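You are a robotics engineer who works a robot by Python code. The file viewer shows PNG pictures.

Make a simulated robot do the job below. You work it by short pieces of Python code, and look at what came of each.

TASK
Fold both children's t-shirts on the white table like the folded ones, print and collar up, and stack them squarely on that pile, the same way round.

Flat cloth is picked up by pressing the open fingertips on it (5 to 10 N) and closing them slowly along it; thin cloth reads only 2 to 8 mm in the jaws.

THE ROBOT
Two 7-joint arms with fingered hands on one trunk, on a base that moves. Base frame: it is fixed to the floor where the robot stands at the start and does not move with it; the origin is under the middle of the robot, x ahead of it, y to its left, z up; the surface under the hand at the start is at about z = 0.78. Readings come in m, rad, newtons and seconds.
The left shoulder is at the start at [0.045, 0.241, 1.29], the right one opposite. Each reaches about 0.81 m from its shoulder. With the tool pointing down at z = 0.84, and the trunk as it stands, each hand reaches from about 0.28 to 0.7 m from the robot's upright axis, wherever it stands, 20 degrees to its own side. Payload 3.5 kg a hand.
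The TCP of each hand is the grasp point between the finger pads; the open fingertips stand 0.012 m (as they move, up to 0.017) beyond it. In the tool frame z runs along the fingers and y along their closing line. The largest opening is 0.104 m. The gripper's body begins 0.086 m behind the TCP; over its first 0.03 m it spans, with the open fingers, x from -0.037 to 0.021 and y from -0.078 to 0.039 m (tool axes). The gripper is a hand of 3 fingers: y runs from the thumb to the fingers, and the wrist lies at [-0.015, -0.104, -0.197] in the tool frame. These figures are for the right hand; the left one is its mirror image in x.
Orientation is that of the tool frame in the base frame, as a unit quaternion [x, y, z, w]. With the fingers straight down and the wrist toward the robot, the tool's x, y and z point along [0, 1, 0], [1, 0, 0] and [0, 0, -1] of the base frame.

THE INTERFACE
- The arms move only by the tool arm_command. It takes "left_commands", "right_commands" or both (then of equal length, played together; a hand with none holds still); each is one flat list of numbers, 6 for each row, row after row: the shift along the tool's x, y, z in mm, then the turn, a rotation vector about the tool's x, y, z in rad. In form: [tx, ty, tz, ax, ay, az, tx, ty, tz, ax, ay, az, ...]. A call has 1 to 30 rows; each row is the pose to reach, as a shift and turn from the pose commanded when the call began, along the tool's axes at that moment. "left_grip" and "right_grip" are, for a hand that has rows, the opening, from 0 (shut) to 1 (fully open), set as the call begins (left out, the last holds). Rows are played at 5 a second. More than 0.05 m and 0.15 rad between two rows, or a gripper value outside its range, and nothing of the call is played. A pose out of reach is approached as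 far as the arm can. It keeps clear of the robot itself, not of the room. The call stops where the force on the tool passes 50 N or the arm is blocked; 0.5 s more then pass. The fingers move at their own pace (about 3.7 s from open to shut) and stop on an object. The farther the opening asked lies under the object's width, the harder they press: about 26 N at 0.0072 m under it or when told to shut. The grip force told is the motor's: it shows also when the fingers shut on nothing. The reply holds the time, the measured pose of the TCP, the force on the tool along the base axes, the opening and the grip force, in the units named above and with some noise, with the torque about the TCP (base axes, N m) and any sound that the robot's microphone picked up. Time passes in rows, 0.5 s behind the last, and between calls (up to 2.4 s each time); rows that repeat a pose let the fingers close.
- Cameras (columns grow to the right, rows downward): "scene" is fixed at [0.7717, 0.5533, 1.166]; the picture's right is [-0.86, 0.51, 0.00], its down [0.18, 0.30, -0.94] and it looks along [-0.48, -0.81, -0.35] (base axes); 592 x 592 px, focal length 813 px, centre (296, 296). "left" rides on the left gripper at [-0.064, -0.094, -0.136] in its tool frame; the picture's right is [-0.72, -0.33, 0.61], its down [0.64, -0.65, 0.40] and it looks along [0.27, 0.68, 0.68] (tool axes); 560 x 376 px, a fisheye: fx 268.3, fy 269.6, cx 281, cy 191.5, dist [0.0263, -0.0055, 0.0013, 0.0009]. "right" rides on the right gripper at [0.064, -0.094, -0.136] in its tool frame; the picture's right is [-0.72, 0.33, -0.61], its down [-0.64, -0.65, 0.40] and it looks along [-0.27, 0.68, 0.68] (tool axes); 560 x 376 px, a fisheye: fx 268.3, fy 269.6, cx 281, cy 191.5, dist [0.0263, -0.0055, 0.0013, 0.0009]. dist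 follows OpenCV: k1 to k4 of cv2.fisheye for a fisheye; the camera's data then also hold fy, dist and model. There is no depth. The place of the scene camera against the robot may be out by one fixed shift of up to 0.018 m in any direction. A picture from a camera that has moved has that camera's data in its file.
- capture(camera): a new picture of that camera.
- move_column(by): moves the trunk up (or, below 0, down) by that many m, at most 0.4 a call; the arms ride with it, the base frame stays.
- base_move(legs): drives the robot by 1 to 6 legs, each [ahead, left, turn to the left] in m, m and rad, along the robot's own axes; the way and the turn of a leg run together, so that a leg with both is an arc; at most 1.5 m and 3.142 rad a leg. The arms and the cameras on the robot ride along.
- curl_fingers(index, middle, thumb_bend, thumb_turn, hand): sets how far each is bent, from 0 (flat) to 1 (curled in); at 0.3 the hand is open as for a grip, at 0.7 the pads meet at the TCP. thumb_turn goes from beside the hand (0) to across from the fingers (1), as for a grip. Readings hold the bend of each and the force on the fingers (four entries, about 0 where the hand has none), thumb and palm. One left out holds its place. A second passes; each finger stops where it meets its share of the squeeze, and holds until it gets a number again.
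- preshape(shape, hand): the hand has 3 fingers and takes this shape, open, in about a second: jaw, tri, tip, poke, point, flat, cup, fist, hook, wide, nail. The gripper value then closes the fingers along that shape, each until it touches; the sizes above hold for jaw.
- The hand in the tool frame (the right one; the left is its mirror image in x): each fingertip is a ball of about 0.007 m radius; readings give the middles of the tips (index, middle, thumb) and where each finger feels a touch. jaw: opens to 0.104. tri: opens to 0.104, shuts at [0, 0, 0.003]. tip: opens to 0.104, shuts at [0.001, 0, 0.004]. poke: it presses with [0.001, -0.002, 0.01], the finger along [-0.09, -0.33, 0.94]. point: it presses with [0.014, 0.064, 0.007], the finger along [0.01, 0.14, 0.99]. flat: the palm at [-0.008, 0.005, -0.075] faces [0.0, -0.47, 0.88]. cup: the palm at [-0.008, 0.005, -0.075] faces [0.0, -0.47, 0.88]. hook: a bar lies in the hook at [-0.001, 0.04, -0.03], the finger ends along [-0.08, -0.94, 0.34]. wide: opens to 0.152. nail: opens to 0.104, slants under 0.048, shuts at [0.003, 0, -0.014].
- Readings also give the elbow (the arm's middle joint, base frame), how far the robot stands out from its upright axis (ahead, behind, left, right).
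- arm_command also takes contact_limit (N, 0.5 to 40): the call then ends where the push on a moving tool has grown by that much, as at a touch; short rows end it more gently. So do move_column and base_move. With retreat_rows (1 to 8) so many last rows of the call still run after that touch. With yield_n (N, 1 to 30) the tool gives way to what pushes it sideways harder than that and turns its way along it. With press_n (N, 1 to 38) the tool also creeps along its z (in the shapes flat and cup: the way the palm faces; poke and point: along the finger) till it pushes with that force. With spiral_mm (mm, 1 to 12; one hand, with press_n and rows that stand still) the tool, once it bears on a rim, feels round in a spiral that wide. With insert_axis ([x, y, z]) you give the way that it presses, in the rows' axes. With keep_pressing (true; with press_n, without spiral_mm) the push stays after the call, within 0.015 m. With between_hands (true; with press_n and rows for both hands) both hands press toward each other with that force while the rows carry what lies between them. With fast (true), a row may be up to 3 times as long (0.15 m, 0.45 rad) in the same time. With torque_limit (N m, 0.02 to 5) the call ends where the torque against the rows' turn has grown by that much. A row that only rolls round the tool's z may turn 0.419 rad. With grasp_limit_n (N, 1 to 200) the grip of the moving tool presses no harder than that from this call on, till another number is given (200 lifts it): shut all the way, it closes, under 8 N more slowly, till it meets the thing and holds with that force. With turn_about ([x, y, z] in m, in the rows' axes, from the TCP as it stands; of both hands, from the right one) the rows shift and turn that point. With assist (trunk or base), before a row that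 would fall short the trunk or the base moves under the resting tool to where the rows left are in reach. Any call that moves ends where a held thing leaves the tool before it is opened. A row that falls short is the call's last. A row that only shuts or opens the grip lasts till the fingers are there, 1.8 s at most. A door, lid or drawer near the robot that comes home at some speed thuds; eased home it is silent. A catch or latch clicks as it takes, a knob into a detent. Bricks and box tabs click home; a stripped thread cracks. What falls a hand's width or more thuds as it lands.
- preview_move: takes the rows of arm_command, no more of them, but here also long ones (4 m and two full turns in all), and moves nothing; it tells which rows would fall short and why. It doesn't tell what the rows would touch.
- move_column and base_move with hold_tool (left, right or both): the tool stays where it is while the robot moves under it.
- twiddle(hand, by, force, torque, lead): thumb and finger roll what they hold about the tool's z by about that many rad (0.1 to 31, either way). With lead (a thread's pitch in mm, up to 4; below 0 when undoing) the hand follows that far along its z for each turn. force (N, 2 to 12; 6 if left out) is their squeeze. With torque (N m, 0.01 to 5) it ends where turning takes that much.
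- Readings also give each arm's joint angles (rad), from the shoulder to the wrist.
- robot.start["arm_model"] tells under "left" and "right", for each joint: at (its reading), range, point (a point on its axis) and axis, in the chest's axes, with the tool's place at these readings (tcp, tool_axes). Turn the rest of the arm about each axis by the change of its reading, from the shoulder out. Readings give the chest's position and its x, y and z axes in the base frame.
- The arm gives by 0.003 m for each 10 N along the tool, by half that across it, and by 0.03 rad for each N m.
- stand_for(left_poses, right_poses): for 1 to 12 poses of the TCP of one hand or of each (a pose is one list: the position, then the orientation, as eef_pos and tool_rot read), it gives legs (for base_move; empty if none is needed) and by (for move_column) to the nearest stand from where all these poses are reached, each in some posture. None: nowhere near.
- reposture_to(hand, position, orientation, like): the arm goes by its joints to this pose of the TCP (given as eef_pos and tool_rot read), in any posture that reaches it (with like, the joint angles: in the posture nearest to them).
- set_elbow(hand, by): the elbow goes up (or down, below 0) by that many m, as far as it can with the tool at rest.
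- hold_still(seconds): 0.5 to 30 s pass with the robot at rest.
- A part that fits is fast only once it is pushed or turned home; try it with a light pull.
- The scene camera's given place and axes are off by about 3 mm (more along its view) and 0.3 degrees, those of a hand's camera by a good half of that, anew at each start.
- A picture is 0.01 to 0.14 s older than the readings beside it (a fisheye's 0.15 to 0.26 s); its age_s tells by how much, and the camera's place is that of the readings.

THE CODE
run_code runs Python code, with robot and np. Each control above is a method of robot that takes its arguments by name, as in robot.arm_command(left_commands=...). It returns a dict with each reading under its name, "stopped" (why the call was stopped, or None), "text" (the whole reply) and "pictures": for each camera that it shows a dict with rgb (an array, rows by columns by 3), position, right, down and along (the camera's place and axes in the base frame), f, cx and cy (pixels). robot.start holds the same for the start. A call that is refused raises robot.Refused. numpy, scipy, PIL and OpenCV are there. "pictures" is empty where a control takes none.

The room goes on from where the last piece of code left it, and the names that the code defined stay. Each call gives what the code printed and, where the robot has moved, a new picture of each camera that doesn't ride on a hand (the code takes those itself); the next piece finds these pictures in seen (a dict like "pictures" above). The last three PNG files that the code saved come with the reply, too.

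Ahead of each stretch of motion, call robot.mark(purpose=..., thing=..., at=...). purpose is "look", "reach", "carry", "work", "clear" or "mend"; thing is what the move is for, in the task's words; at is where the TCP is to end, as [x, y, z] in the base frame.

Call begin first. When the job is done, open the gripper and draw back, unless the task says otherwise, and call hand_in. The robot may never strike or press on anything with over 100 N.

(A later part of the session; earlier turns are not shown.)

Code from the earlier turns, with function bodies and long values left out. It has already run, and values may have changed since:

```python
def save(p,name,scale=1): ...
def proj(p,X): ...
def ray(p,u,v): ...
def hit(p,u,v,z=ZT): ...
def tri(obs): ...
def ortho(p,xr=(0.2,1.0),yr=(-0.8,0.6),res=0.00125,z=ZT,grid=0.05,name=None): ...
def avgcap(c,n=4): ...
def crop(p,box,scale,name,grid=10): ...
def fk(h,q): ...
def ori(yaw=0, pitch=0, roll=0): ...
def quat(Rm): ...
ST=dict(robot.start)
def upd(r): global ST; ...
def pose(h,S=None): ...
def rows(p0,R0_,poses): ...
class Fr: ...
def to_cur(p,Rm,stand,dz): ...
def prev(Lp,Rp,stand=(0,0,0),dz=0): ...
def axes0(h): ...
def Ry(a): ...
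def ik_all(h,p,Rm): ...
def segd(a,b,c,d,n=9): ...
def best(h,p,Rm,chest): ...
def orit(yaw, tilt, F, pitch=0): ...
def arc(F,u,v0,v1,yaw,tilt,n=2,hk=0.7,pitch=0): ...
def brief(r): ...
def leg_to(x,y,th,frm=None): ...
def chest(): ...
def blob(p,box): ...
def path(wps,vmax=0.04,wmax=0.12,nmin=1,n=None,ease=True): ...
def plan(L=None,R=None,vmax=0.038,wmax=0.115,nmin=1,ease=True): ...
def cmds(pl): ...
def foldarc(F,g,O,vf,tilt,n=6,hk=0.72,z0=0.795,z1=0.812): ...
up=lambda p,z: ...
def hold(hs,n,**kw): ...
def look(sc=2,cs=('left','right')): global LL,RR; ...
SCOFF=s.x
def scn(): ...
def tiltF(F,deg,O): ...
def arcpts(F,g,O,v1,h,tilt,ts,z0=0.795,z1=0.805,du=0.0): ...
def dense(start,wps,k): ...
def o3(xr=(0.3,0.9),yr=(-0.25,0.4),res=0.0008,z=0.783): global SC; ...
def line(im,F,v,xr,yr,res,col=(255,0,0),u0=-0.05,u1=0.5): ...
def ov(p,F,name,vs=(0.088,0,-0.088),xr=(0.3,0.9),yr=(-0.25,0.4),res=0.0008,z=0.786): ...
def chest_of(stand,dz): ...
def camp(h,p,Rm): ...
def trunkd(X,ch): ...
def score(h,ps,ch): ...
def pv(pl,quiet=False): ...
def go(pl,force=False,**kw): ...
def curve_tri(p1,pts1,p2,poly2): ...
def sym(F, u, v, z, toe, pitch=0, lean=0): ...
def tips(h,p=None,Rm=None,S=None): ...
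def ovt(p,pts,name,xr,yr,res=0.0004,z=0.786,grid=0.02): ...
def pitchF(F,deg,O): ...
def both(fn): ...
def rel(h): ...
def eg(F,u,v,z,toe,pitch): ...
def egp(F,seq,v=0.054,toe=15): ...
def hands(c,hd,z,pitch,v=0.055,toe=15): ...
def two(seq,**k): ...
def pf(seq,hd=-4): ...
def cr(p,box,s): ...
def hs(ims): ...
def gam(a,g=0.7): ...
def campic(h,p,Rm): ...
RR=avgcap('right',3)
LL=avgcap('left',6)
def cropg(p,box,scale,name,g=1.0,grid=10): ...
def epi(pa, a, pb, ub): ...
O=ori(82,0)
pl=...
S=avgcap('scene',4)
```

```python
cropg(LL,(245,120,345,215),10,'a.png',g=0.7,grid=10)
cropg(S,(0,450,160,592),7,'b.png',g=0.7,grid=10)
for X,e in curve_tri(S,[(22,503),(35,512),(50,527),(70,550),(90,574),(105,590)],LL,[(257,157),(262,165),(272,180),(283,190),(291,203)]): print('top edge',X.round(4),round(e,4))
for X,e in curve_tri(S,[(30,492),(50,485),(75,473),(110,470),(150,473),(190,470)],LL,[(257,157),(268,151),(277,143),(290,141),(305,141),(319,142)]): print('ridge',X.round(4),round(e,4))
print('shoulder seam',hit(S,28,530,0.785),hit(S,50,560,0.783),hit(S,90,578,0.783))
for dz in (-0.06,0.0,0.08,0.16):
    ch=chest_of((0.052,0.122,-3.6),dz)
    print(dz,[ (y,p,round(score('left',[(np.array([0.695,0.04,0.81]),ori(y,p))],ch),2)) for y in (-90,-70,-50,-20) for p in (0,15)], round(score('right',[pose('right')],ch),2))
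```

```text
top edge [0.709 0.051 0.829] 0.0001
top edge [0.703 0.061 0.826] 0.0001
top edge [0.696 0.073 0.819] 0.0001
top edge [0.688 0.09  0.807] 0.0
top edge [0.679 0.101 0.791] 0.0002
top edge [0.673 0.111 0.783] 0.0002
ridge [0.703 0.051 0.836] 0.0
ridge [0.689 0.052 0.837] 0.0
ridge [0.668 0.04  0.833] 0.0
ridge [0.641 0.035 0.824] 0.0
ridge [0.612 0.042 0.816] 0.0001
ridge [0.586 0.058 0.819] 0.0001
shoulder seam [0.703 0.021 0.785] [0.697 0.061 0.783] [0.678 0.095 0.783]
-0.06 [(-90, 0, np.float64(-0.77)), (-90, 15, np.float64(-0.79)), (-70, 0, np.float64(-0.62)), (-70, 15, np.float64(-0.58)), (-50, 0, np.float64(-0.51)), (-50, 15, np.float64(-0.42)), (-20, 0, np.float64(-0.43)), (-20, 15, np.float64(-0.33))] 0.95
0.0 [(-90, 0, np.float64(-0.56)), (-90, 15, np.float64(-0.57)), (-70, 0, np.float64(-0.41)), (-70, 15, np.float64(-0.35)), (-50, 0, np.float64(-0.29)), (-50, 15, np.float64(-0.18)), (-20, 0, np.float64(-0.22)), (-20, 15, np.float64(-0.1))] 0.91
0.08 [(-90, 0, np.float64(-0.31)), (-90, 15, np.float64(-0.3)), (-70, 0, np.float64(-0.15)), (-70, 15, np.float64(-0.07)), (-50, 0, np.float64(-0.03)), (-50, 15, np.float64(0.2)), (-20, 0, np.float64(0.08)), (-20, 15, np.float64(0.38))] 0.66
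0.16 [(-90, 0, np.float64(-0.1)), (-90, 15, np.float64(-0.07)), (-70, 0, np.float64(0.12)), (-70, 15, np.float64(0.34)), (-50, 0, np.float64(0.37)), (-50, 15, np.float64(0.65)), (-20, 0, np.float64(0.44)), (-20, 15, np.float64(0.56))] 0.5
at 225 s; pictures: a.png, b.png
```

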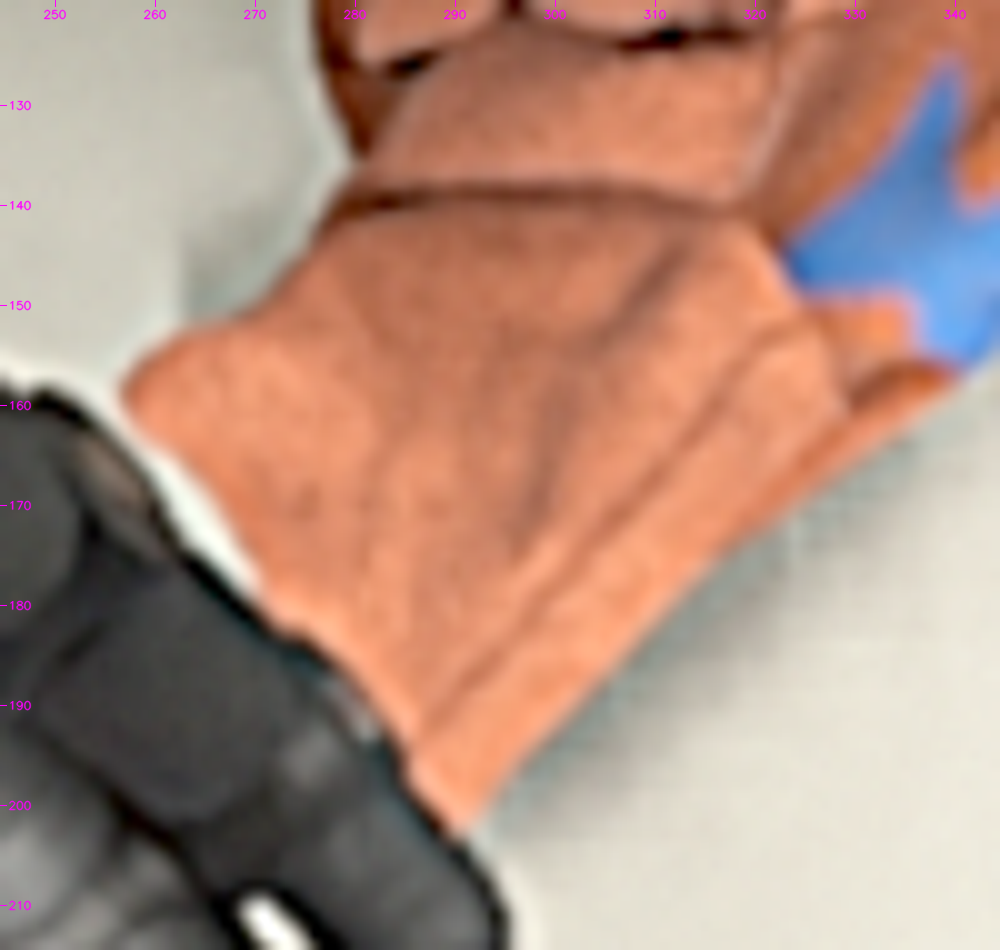

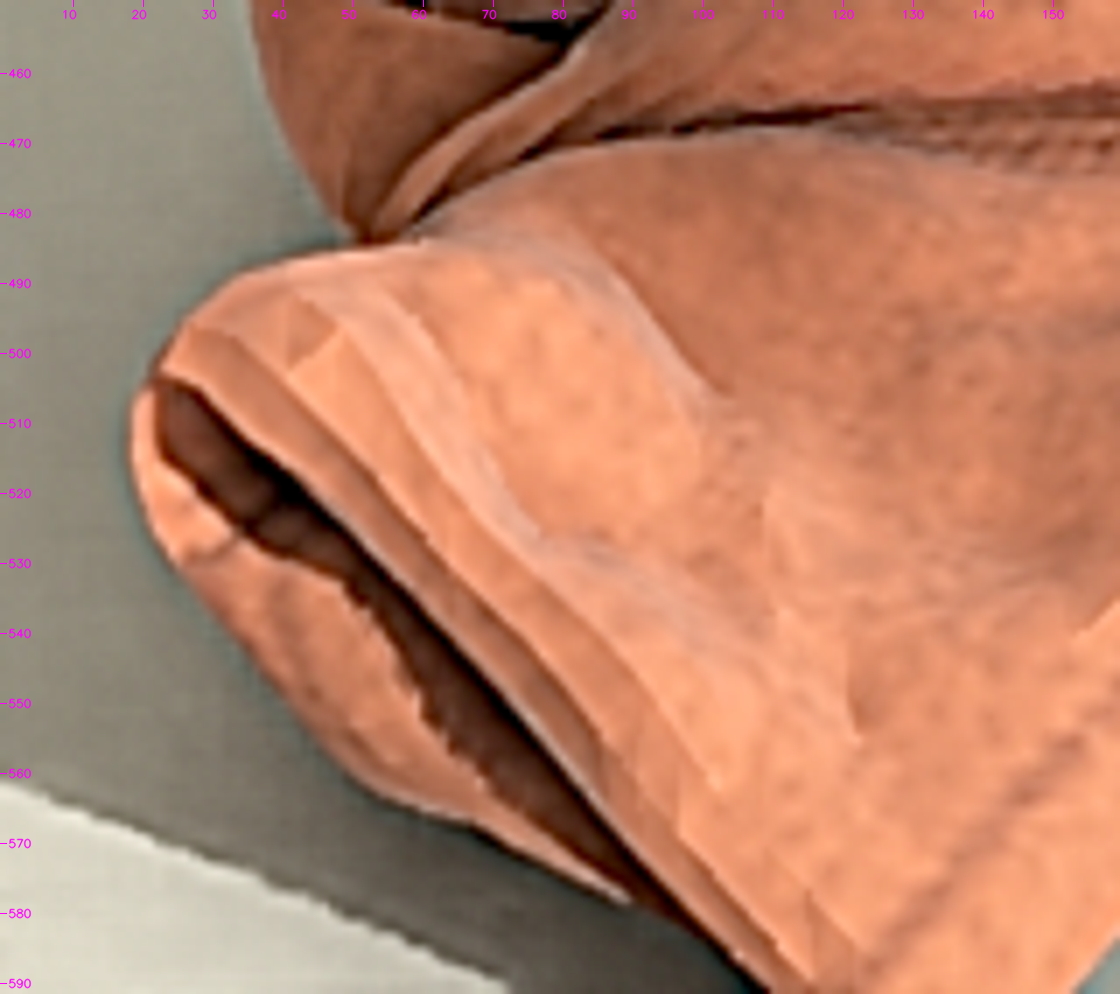

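```python
robot.mark(purpose='reach',thing='orange t-shirt, shoulder',at=[0.687,0.05,0.817])
r=upd(robot.move_column(by=-0.22,hold_tool='both')); brief(r)
O=ori(-68,10)
pl=plan(L=[(np.array([0.62,0.14,0.91]),O),(np.array([0.683,0.056,0.868]),O)])
go(pl,left_grip=0.54)
look(); S=scn(); save(S,'s.png',2)
```

```text
t 228.7 stopped: None
  L [0.499 0.291 0.96 ] F [0.8, -0.1, 0.0] w 0.0384 g 0.1 ff [0.0, 0.1, 0.0, 0.0, 0.0, 0.1] q [ 0.78  0.8  -0.22  2.26  1.36 -1.6  -0.06] el [0.311, 0.558, 0.963]
  R [ 0.485 -0.005  0.905] F [0.5, 0.5, -0.6] w 0.0 g 25.8 ff [0.0, 0.1, 0.1, 0.0, 0.0, 0.1] q [ 1.52  0.83 -1.35  2.01  1.67 -1.07 -0.39] el [0.331, -0.343, 1.079]
  base [0.0522, 0.1222, -0.063] chest [0.122, 0.1164, 1.1314] [0.9787, -0.0637, -0.1952]
t 231.3 stopped: None
  L [0.683 0.055 0.868] F [0.1, 0.8, 0.1] w 0.054 g 0.1 ff [0.0, 0.1, 0.0, 0.0, 0.0, 0.0] q [ 1.18  0.07 -0.68  1.11  1.03 -1.18 -0.55] el [0.42, 0.341, 0.979]
  R [ 0.485 -0.005  0.905] F [-0.6, 0.6, -0.3] w 0.0 g 26.1 ff [0.1, 0.0, 0.0, 0.1, 0.0, 0.0] q [ 1.52  0.83 -1.35  2.01  1.67 -1.06 -0.4 ] el [0.33, -0.343, 1.078]
  base [0.0522, 0.1222, -0.063] chest [0.1216, 0.1166, 1.1315] [0.9788, -0.0637, -0.1948]
at 231 s; pictures: scene, l.png, r.png, s.png
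```

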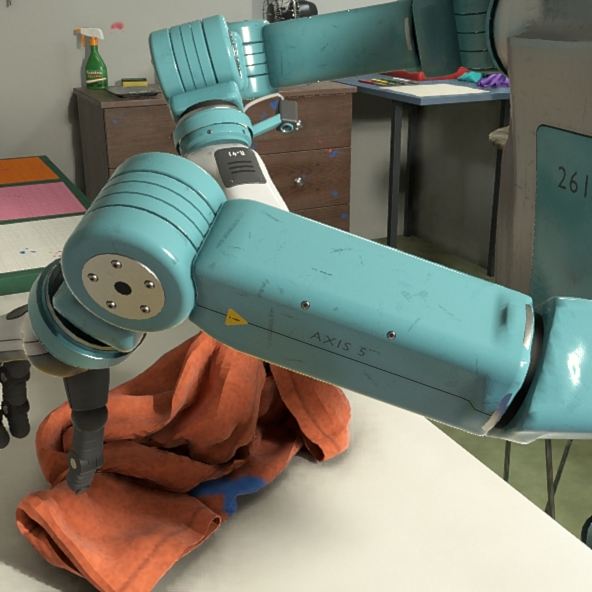

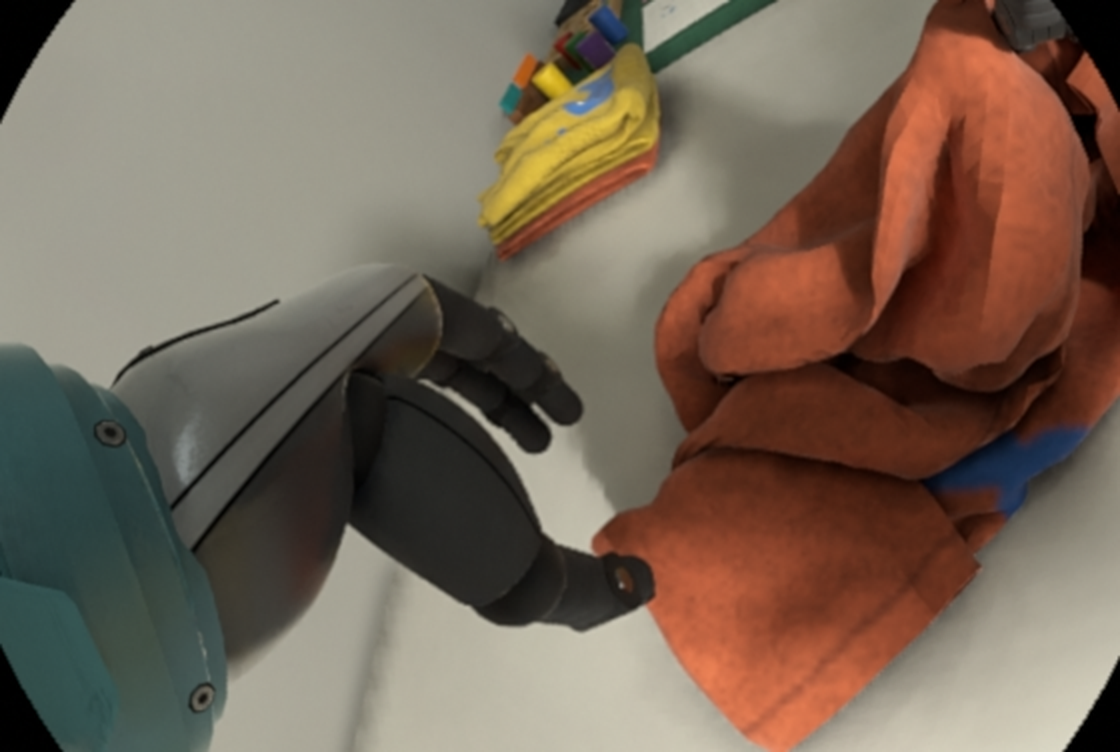

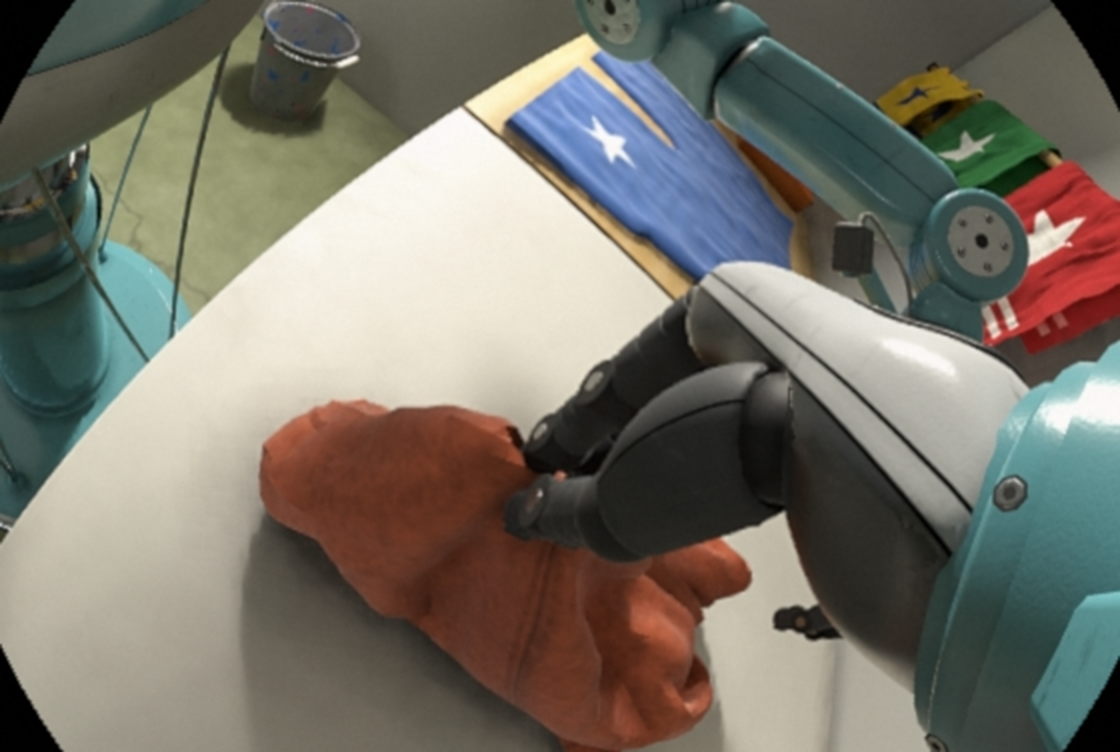

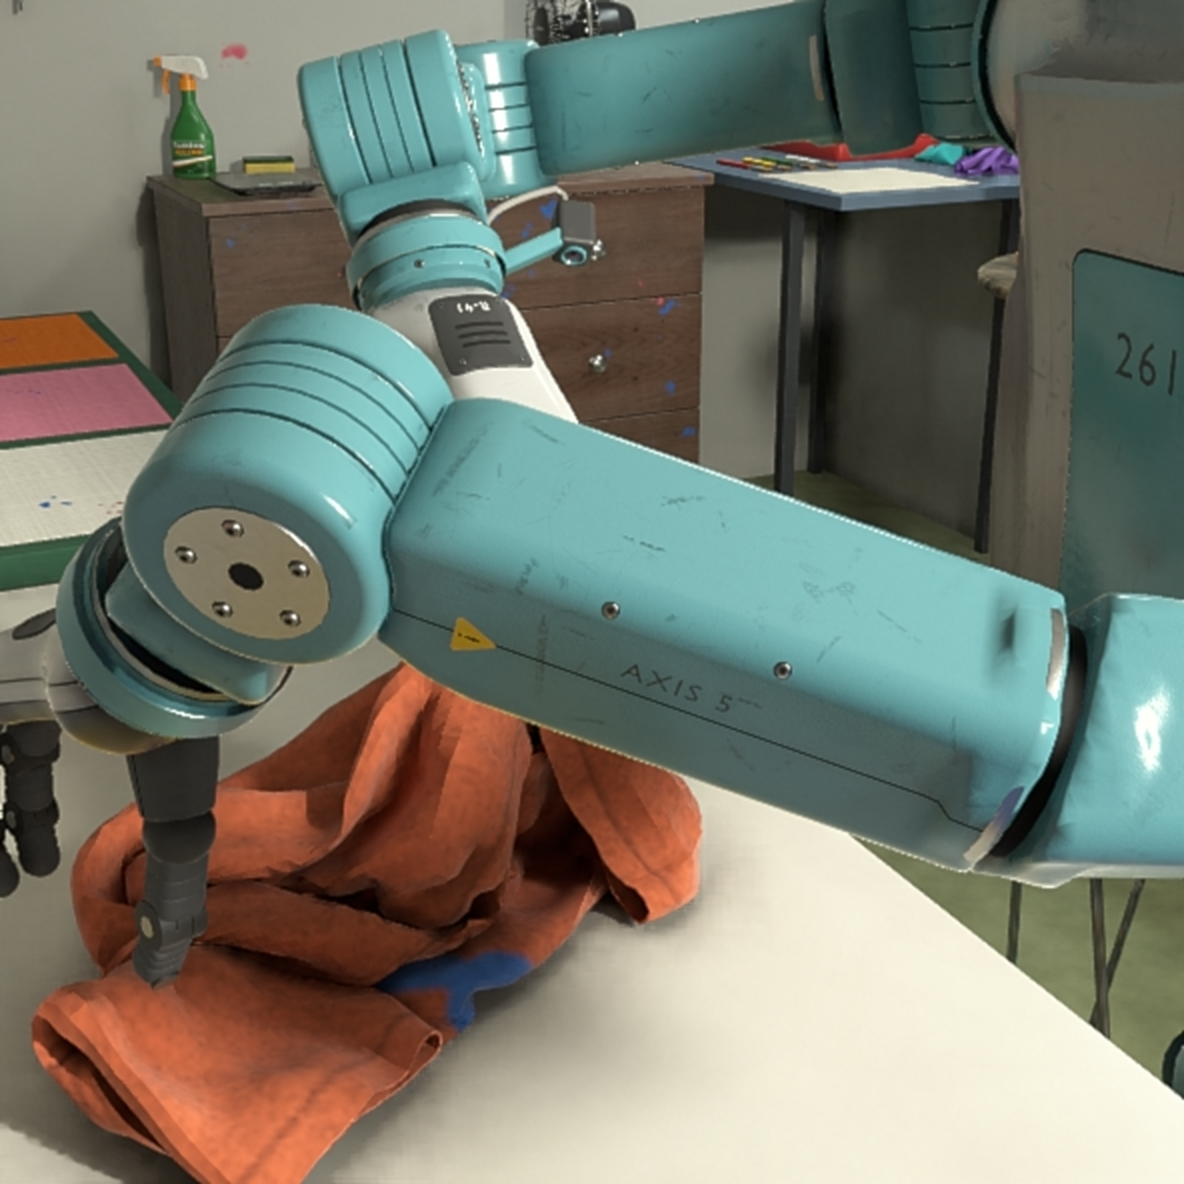

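```python
print(tri([(S,20,505),(LL,297,273),(RR,375,286)]))
print(tri([(S,20,505),(LL,297,273)]))
print(tri([(S,221,520),(LL,489,284)]))
for X,e in curve_tri(LL,[(300,266),(310,258),(325,252),(335,236),(350,226),(400,228)],RR,[(375,286),(370,275),(360,270),(345,270),(330,278),(322,283)]): print(X.round(4),round(e,4))
O=ori(-68,10); print(tips('left',np.array([0.69,0.047,0.817]),O))
cropg(RR,(280,240,400,376),7,'a.png',g=0.6,grid=10)
ortho(LL,xr=(0.55,0.78),yr=(-0.06,0.17),res=0.0003,z=0.825,grid=0.02,name='b.png')
```

```text
(array([0.707, 0.062, 0.834]), [np.float64(0.00458997379973172), np.float64(0.003718719194123468), np.float64(0.0045200861337684455)])
(array([0.71 , 0.056, 0.829]), [np.float64(0.0014395356011012712), np.float64(0.0014395356011013567)])
(array([0.575, 0.091, 0.79 ]), [np.float64(0.0006881105437198344), np.float64(0.0006881105437199385)])
[0.694 0.06  0.843] 0.001
[0.682 0.058 0.848] 0.0
[0.666 0.06  0.854] 0.0
[0.654 0.056 0.861] 0.0
[0.642 0.054 0.862] 0.0001
[0.621 0.047 0.829] 0.0
[[0.698 0.013 0.818]
 [0.714 0.018 0.819]
 [0.676 0.08  0.807]]
at 231 s; pictures: a.png, b.png
```

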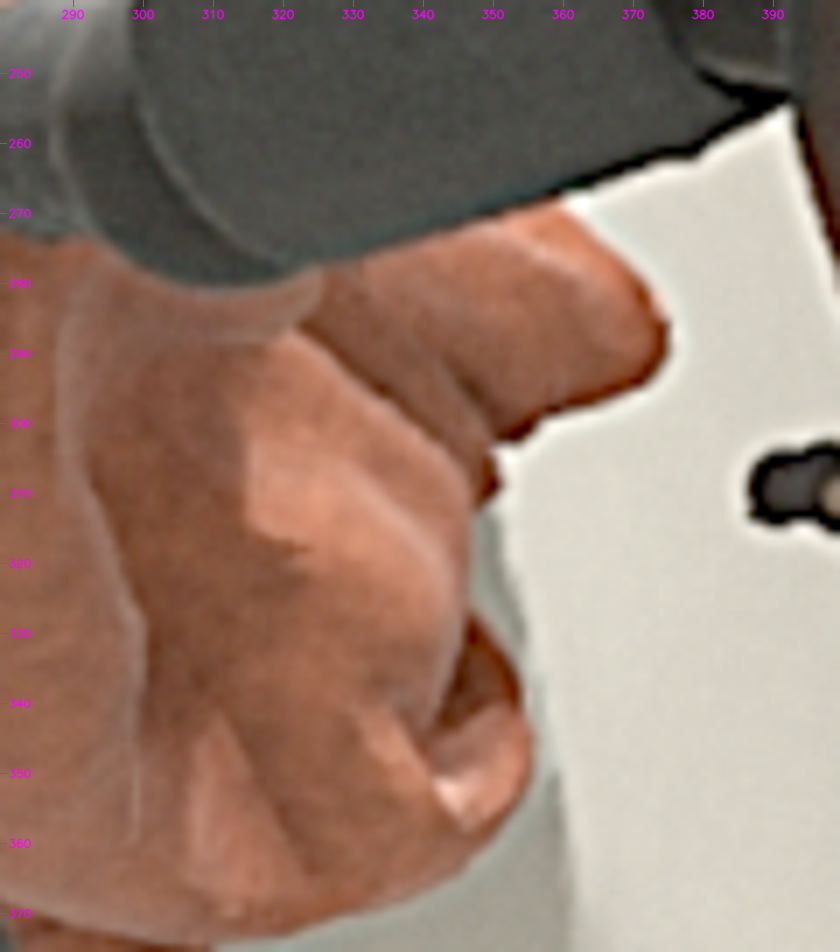

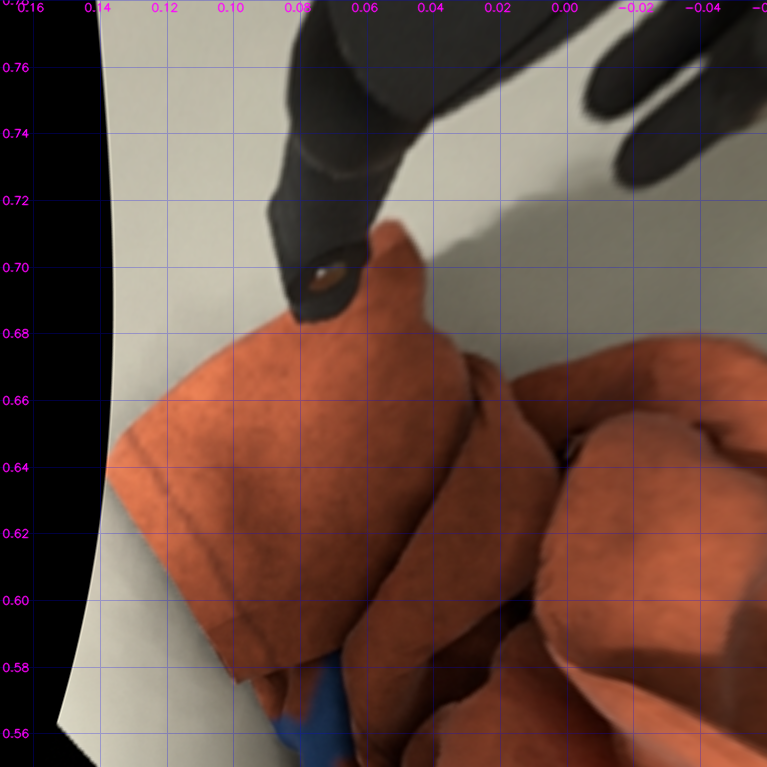

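```python
O=ori(-72,8)
go(plan(L=[(np.array([0.688,0.052,0.84]),O),(np.array([0.689,0.052,0.819]),O)],vmax=0.015))
hold(['left'],6,left_grip=0)
print(ST['left_fingertips'])
look(cs=('left',))
```

```text
t 232.5 stopped: None
  L [0.689 0.052 0.819] F [0.4, 0.1, -0.1] w 0.054 g 0.0 ff [0.0, 0.0, 0.0, 0.1, 0.0, 0.0] q [ 1.19  0.   -0.68  0.87  1.09 -1.11 -0.77] el [0.42, 0.321, 0.982]
  R [ 0.485 -0.005  0.905] F [-0.5, 0.4, -0.9] w 0.0 g 25.6 ff [0.0, 0.1, 0.1, 0.0, 0.0, 0.1] q [ 1.52  0.83 -1.35  2.01  1.67 -1.06 -0.4 ] el [0.33, -0.343, 1.078]
  base [0.0522, 0.1222, -0.063] chest [0.1216, 0.1165, 1.1315] [0.9788, -0.0637, -0.1948]
t 236.4 stopped: None
  L [0.689 0.052 0.819] F [0.4, 0.1, -0.3] w 0.0 g 26.3 ff [0.1, 0.0, 0.1, 0.1, 0.1, 0.0] q [ 1.19  0.   -0.68  0.87  1.08 -1.11 -0.77] el [0.42, 0.321, 0.982]
  R [ 0.485 -0.005  0.905] F [-0.5, 0.7, -1.0] w 0.0 g 26.1 ff [0.0, 0.1, 0.0, 0.0, 0.0, 0.0] q [ 1.51  0.83 -1.35  2.01  1.67 -1.06 -0.4 ] el [0.33, -0.343, 1.078]
  base [0.0522, 0.1222, -0.063] chest [0.1217, 0.1165, 1.1315] [0.9788, -0.0637, -0.1948]
[[-0.0069, 0.0057, 0.0039], [0.0118, 0.0017, 0.0049], [-0.0008, -0.0105, 0.0039]]
at 236 s; pictures: scene, l.png
```

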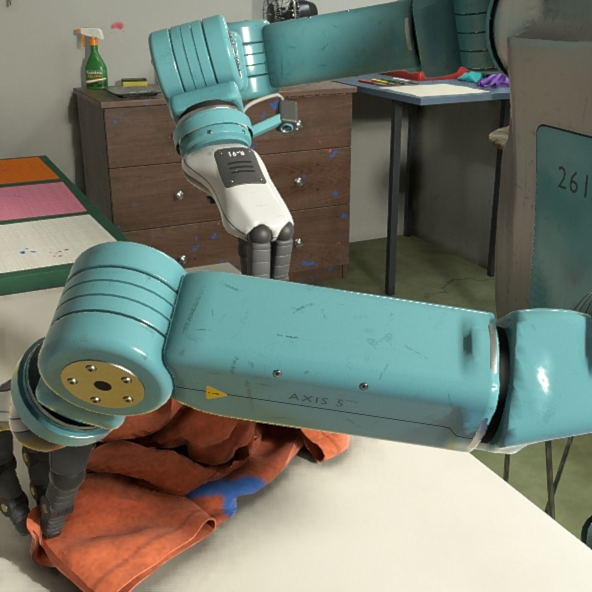

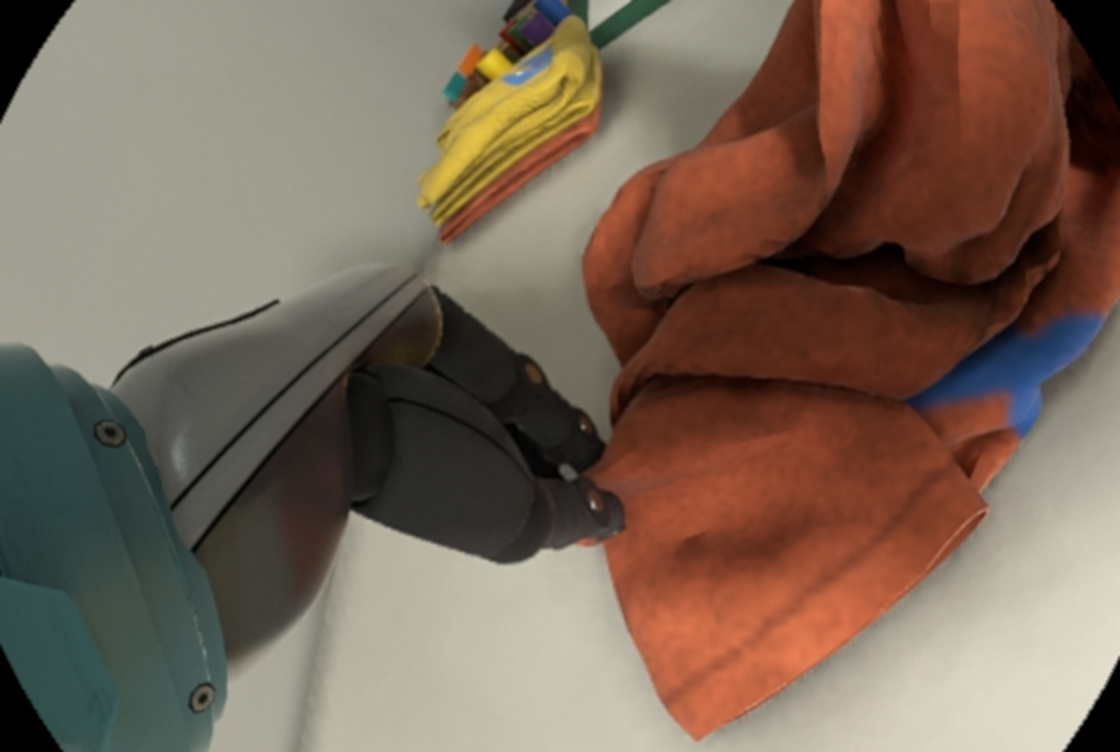

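```python
ch=chest()
for p,O in [((0.58,0.16,1.28),ori(-65,25)),((0.58,0.16,1.32),ori(-55,40)),((0.56,0.14,1.32),ori(-45,45))]: print(score('left',[(np.array(p),O)],ch))
for p,O in [((0.46,-0.14,0.98),ori(50,35)),((0.48,-0.12,0.98),ori(55,45))]: print(score('right',[(np.array(p),O)],ch))
robot.mark(purpose='work',thing='orange t-shirt, hang it by one shoulder',at=[0.58,0.16,1.31])
pl0,Rl0=pose('left'); p0,R0=pose('right')
Lw=[(pl0+[0,0.002,0.008],Rl0),(pl0+[0,0.01,0.03],Rl0),(np.array([0.68,0.09,0.92]),ori(-70,10)),(np.array([0.65,0.13,1.02]),ori(-66,18)),(np.array([0.62,0.15,1.13]),ori(-62,27)),(np.array([0.595,0.16,1.24]),ori(-58,35)),(np.array([0.58,0.16,1.31]),ori(-55,40))]
Rw=[(p0+[0,-0.002,0.0],R0),(p0+[0,-0.006,0.008],R0),(p0+[0,-0.03,0.04],ori(78,4)),(np.array([0.478,-0.08,0.97]),ori(70,13)),(np.array([0.472,-0.115,0.98]),ori(62,24)),(np.array([0.468,-0.13,0.98]),ori(55,33)),(np.array([0.467,-0.135,0.98]),ori(52,37))]
pl={'left':dense((pl0,Rl0),Lw,3),'right':dense((p0,R0),Rw,3)}
go(pl,right_grip=0.6)
look(); S=scn(); save(S,'s.png',2)
```

```text
0.8269683477321985
0.7858271979743405
0.547848263948931
0.1921722252994882
0.3077066922494409
t 241.1 stopped: None
  L [0.581 0.16  1.311] F [1.0, -0.2, -1.7] w 0.0 g 26.0 ff [0.0, 0.0, 0.0, 0.0, 0.0, 0.0] q [ 1.68  0.31 -0.28  1.75  1.18 -1.55  0.2 ] el [0.453, 0.42, 1.129]
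  R [ 0.468 -0.135  0.98 ] F [0.7, 0.9, -1.0] w 0.064 g 0.1 ff [0.1, 0.1, 0.0, 0.1, 0.0, 0.0] q [ 1.2   1.66 -1.24  2.28  2.76 -0.33 -1.38] el [0.111, -0.427, 1.135]
  base [0.0522, 0.1222, -0.063] chest [0.1218, 0.1164, 1.1315] [0.9787, -0.0637, -0.1949]
at 242 s; pictures: scene, l.png, r.png, s.png
```

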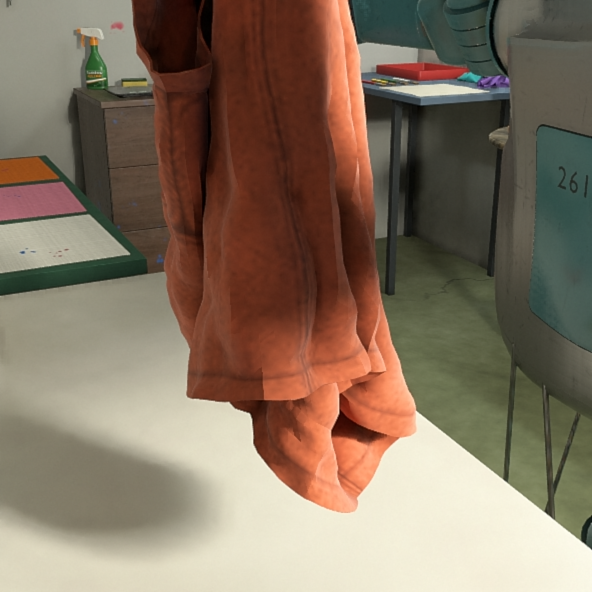

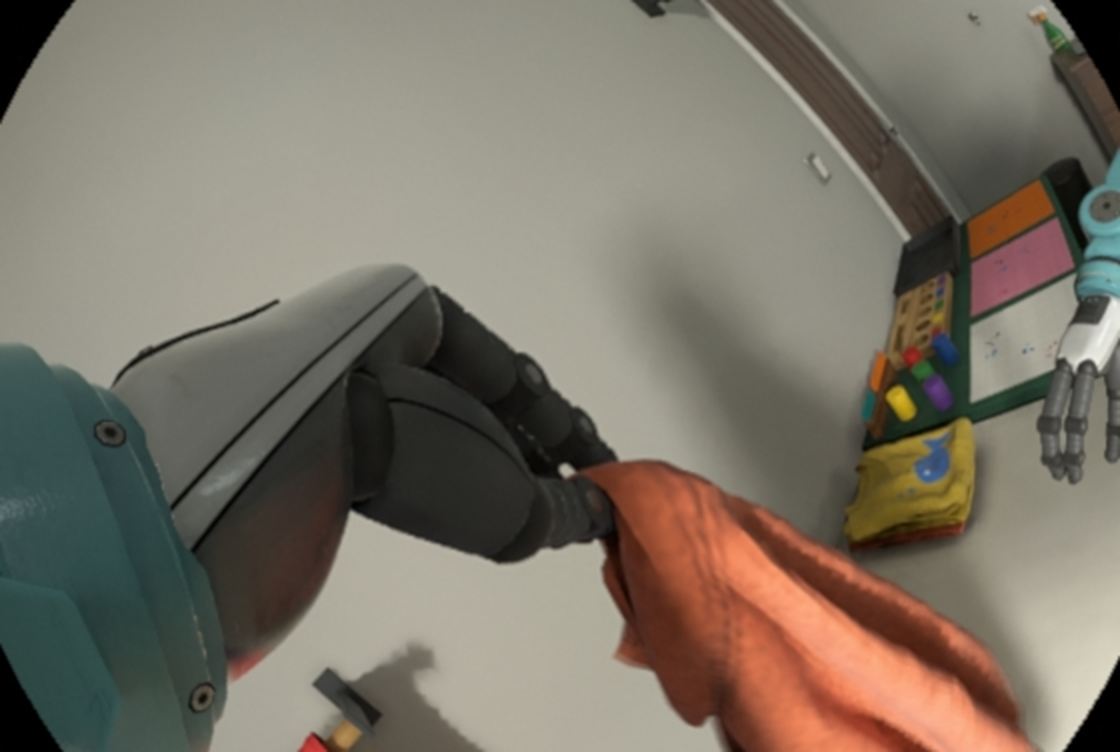

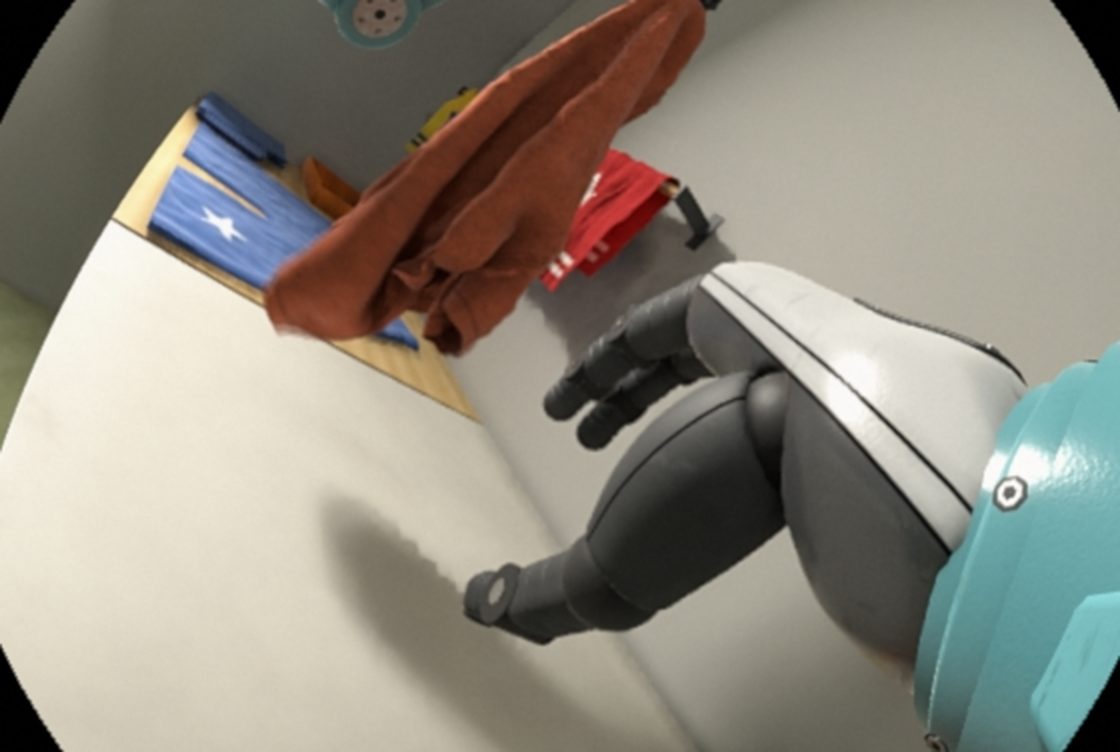

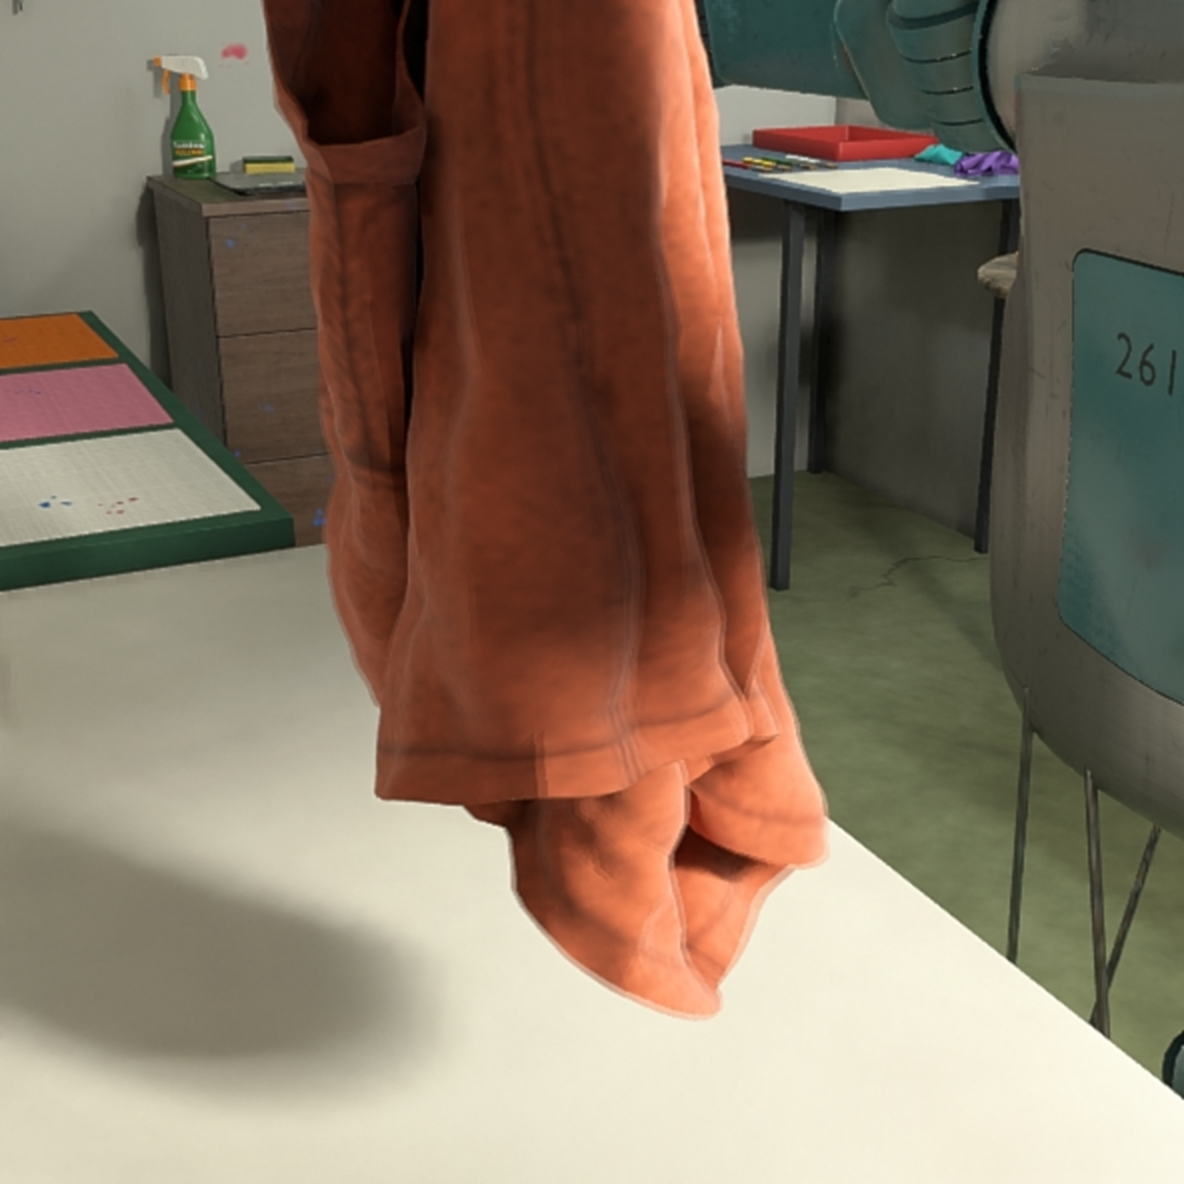

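```python
RR=avgcap('right',2); S=scn()
cropg(S,(120,0,300,440),3,'a.png',g=0.55,grid=20)
cropg(RR,(120,0,370,190),5,'b.png',g=0.6,grid=10)
print(proj(RR,np.array([[0.58,0.16,z] for z in (1.3,1.2,1.1,1.0,0.9,0.8)])))
print(proj(S,np.array([[0.58,0.16,z] for z in (1.3,1.2,1.1,1.0,0.9,0.8)])))
```

```text
[[344.221   0.962]
 [307.012  34.279]
 [266.556  73.805]
 [225.841 117.34 ]
 [188.293 161.237]
 [156.26  201.999]]
[[ 243.144 -329.03 ]
 [ 247.691  -89.036]
 [ 251.518  112.937]
 [ 254.783  285.261]
 [ 257.601  434.018]
 [ 260.059  563.733]]
at 244 s; pictures: a.png, b.png
```

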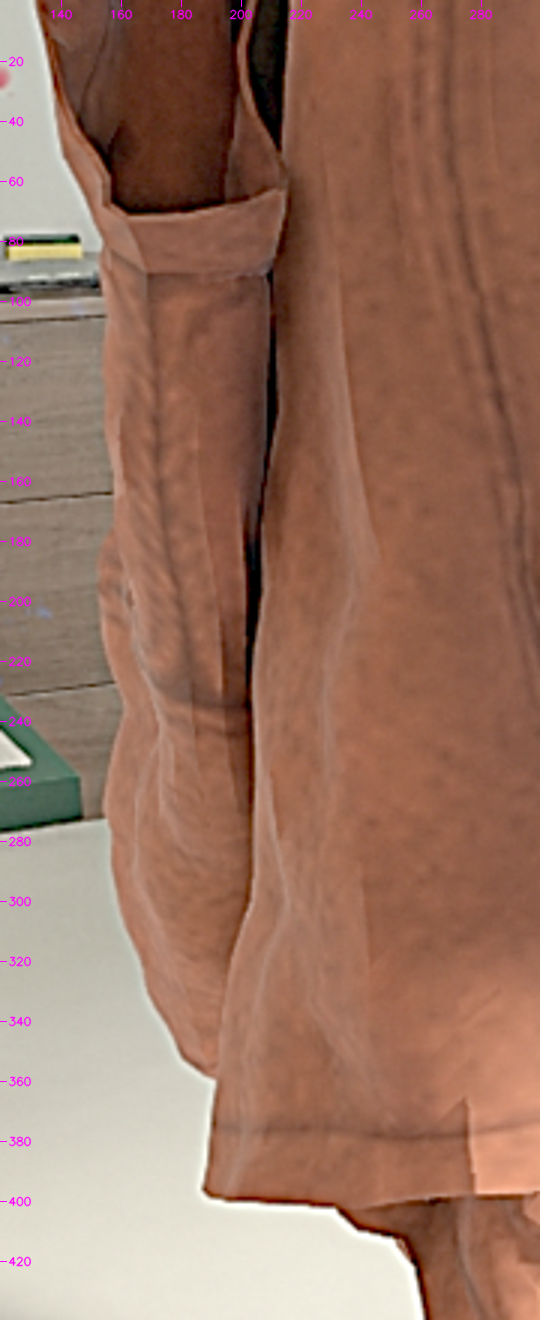

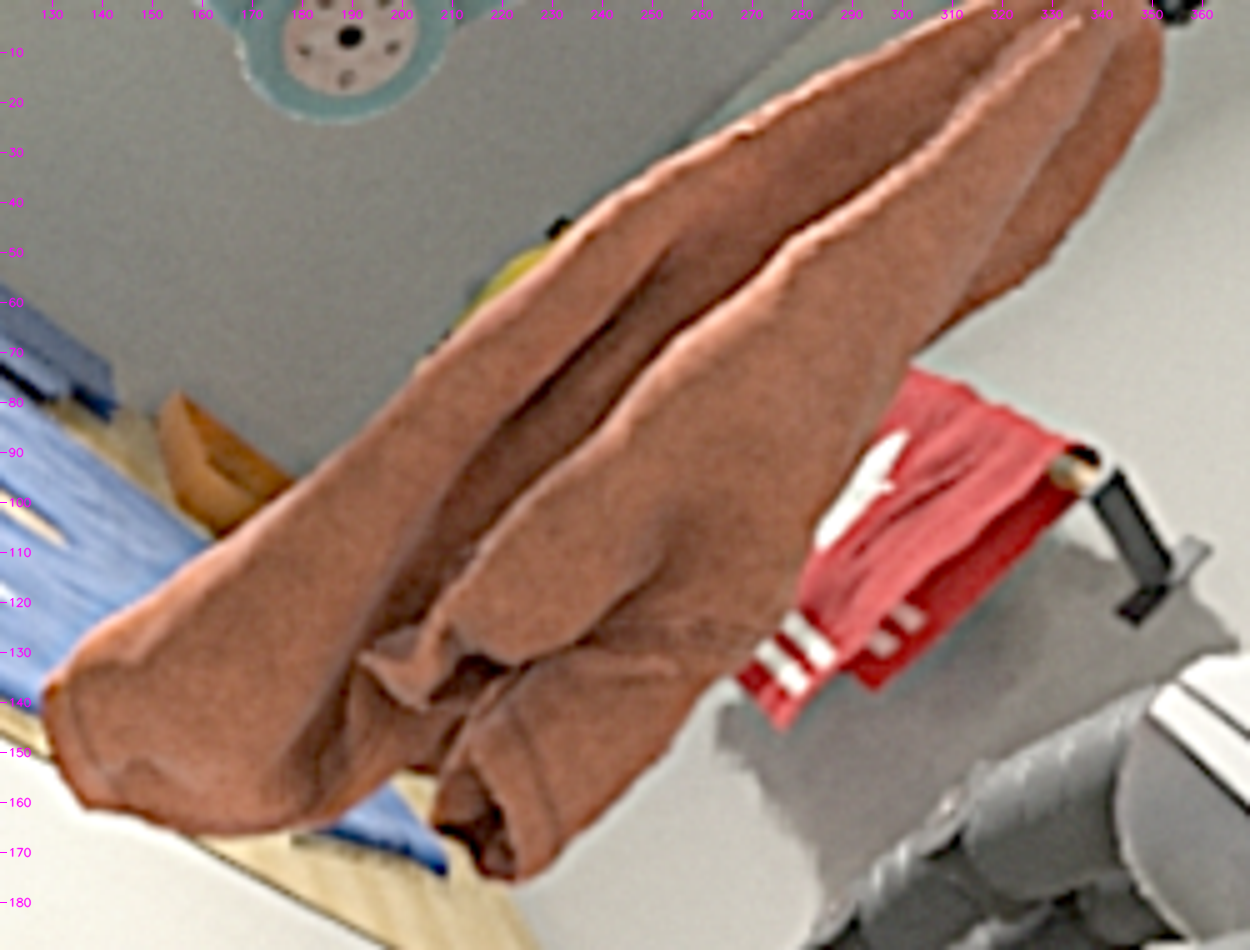

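```python
edge=[(303,70),(292,88),(283,105),(277,122),(265,136),(255,148),(240,163),(225,176)]
for X,e in curve_tri(S,[(140,40),(155,90),(157,140),(165,200),(180,230),(160,240),(157,280),(165,315),(185,355)],RR,edge): print('edge',X.round(3),round(e,4))
arm=[(275,127),(260,127),(245,128),(235,131),(225,132)]
for X,e in curve_tri(S,[(202,235),(180,230),(165,220),(154,195)],RR,arm): print('armhole',X.round(3),round(e,4))
print(tri([(S,355,510),(RR,165,166)]))
print(RR['position'],S['position'])
# silhouettes at shoulder height
for uv in [(277,122),(240,88),(200,80)]:
    d=ray(RR,*uv); print(uv,d, np.degrees(np.arctan2(d[1],d[0])) if np.ndim(d)==1 else '')
```

```text
edge [0.645 0.17  1.14 ] 0.0003
edge [0.628 0.142 1.113] 0.0003
edge [0.621 0.122 1.083] 0.0
edge [0.603 0.082 1.038] 0.0
edge [0.585 0.062 1.011] 0.0001
edge [0.61  0.088 1.014] 0.0001
edge [0.616 0.094 0.99 ] 0.0001
edge [0.61  0.09  0.963] 0.0002
edge [0.6   0.088 0.932] 0.0028
armhole [0.586 0.1   1.017] 0.0001
armhole [0.605 0.109 1.025] 0.0002
armhole [0.613 0.108 1.032] 0.0
armhole [0.612 0.089 1.043] 0.0002
(array([0.554, 0.203, 0.859]), [np.float64(0.01705550618543592), np.float64(0.017055506185435925)])
[ 0.321 -0.22   1.032] [0.789 0.56  1.163]
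(277, 122) [0.681 0.731 0.045] 47.027259052804624
(240, 88) [0.535 0.844 0.044] 57.615565189577026
(200, 80) [ 0.424  0.905 -0.03 ] 64.93037290402447
at 244 s; pictures: none, as the robot has not moved
```

```python
ch=chest()
for y,p in [(-90,25),(-100,20),(-110,15),(-100,40),(-110,35),(-120,10)]:
    print('L',y,p,[round(score('left',[(np.array(P),ori(y,p))],ch),2) for P in [(0.58,0.16,1.31),(0.56,0.12,1.31),(0.54,0.10,1.31)]])
for a in (100,115,130):
    for e in (0,20,40):
        print('R',a,e,[round(score('right',[(np.array(P),ori(a-90,0,90-e))],ch),2) for P in [(0.57,0.09,1.02),(0.55,0.05,1.02),(0.60,-0.02,1.02)]])
print(ori(25,0,70))
```

```text
L -90 25 [np.float64(0.42), np.float64(0.55), np.float64(0.64)]
L -100 20 [np.float64(0.09), np.float64(0.21), np.float64(0.34)]
L -110 15 [np.float64(-0.1), np.float64(-0.04), np.float64(0.04)]
L -100 40 [np.float64(0.39), np.float64(0.56), np.float64(0.64)]
L -110 35 [np.float64(0.03), np.float64(0.18), np.float64(0.33)]
L -120 10 [np.float64(-0.21), np.float64(-0.16), np.float64(-0.11)]
R 100 0 [np.float64(0.66), np.float64(0.58), np.float64(0.48)]
R 100 20 [np.float64(0.59), np.float64(0.5), np.float64(0.78)]
R 100 40 [np.float64(0.55), np.float64(0.46), np.float64(0.71)]
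R 115 0 [np.float64(0.49), np.float64(0.45), np.float64(0.49)]
R 115 20 [np.float64(0.78), np.float64(0.73), np.float64(0.68)]
R 115 40 [np.float64(0.77), np.float64(0.68), np.float64(0.91)]
R 130 0 [np.float64(0.49), np.float64(0.48), np.float64(0.36)]
R 130 20 [np.float64(0.7), np.float64(0.66), np.float64(0.52)]
R 130 40 [np.float64(0.9), np.float64(0.87), np.float64(0.7)]
[[-0.145  0.906 -0.397]
 [ 0.31   0.423  0.852]
 [ 0.94  -0.    -0.342]]
at 244 s; pictures: none, as the robot has not moved
```

```python
robot.mark(purpose='reach',thing='orange t-shirt, other shoulder',at=[0.54,0.09,1.02])
pl=plan(L=[(np.array([0.56,0.14,1.31]),ori(-90,40))],R=[(np.array([0.57,-0.085,1.02]),ori(45,15,35)),(np.array([0.615,-0.01,1.05]),ori(40,0,65))],vmax=0.03,wmax=0.085)
go(pl,right_grip=0.9)
RR=avgcap('right',2); S=scn(); save(RR,'r.png',2); save(S,'s.png',2)
```

```text
t 248.6 stopped: None
  L [0.561 0.14  1.309] F [1.1, 1.3, -1.8] w 0.0 g 25.6 ff [0.0, 0.0, 0.0, 0.0, 0.1, 0.0] q [ 1.73  0.22 -0.24  1.31  1.71 -1.59 -0.34] el [0.457, 0.395, 1.143]
  R [ 0.614 -0.009  1.05 ] F [-1.8, 1.0, 0.0] w 0.095 g 0.0 ff [0.1, 0.0, 0.0, 0.1, 0.0, 0.0] q [ 1.57  0.56 -1.18  1.01  2.44 -1.33 -0.02] el [0.383, -0.28, 1.086]
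  base [0.0522, 0.1222, -0.063] chest [0.1218, 0.1164, 1.131] [0.9787, -0.0637, -0.1953]
at 249 s; pictures: scene, r.png, s.png
```

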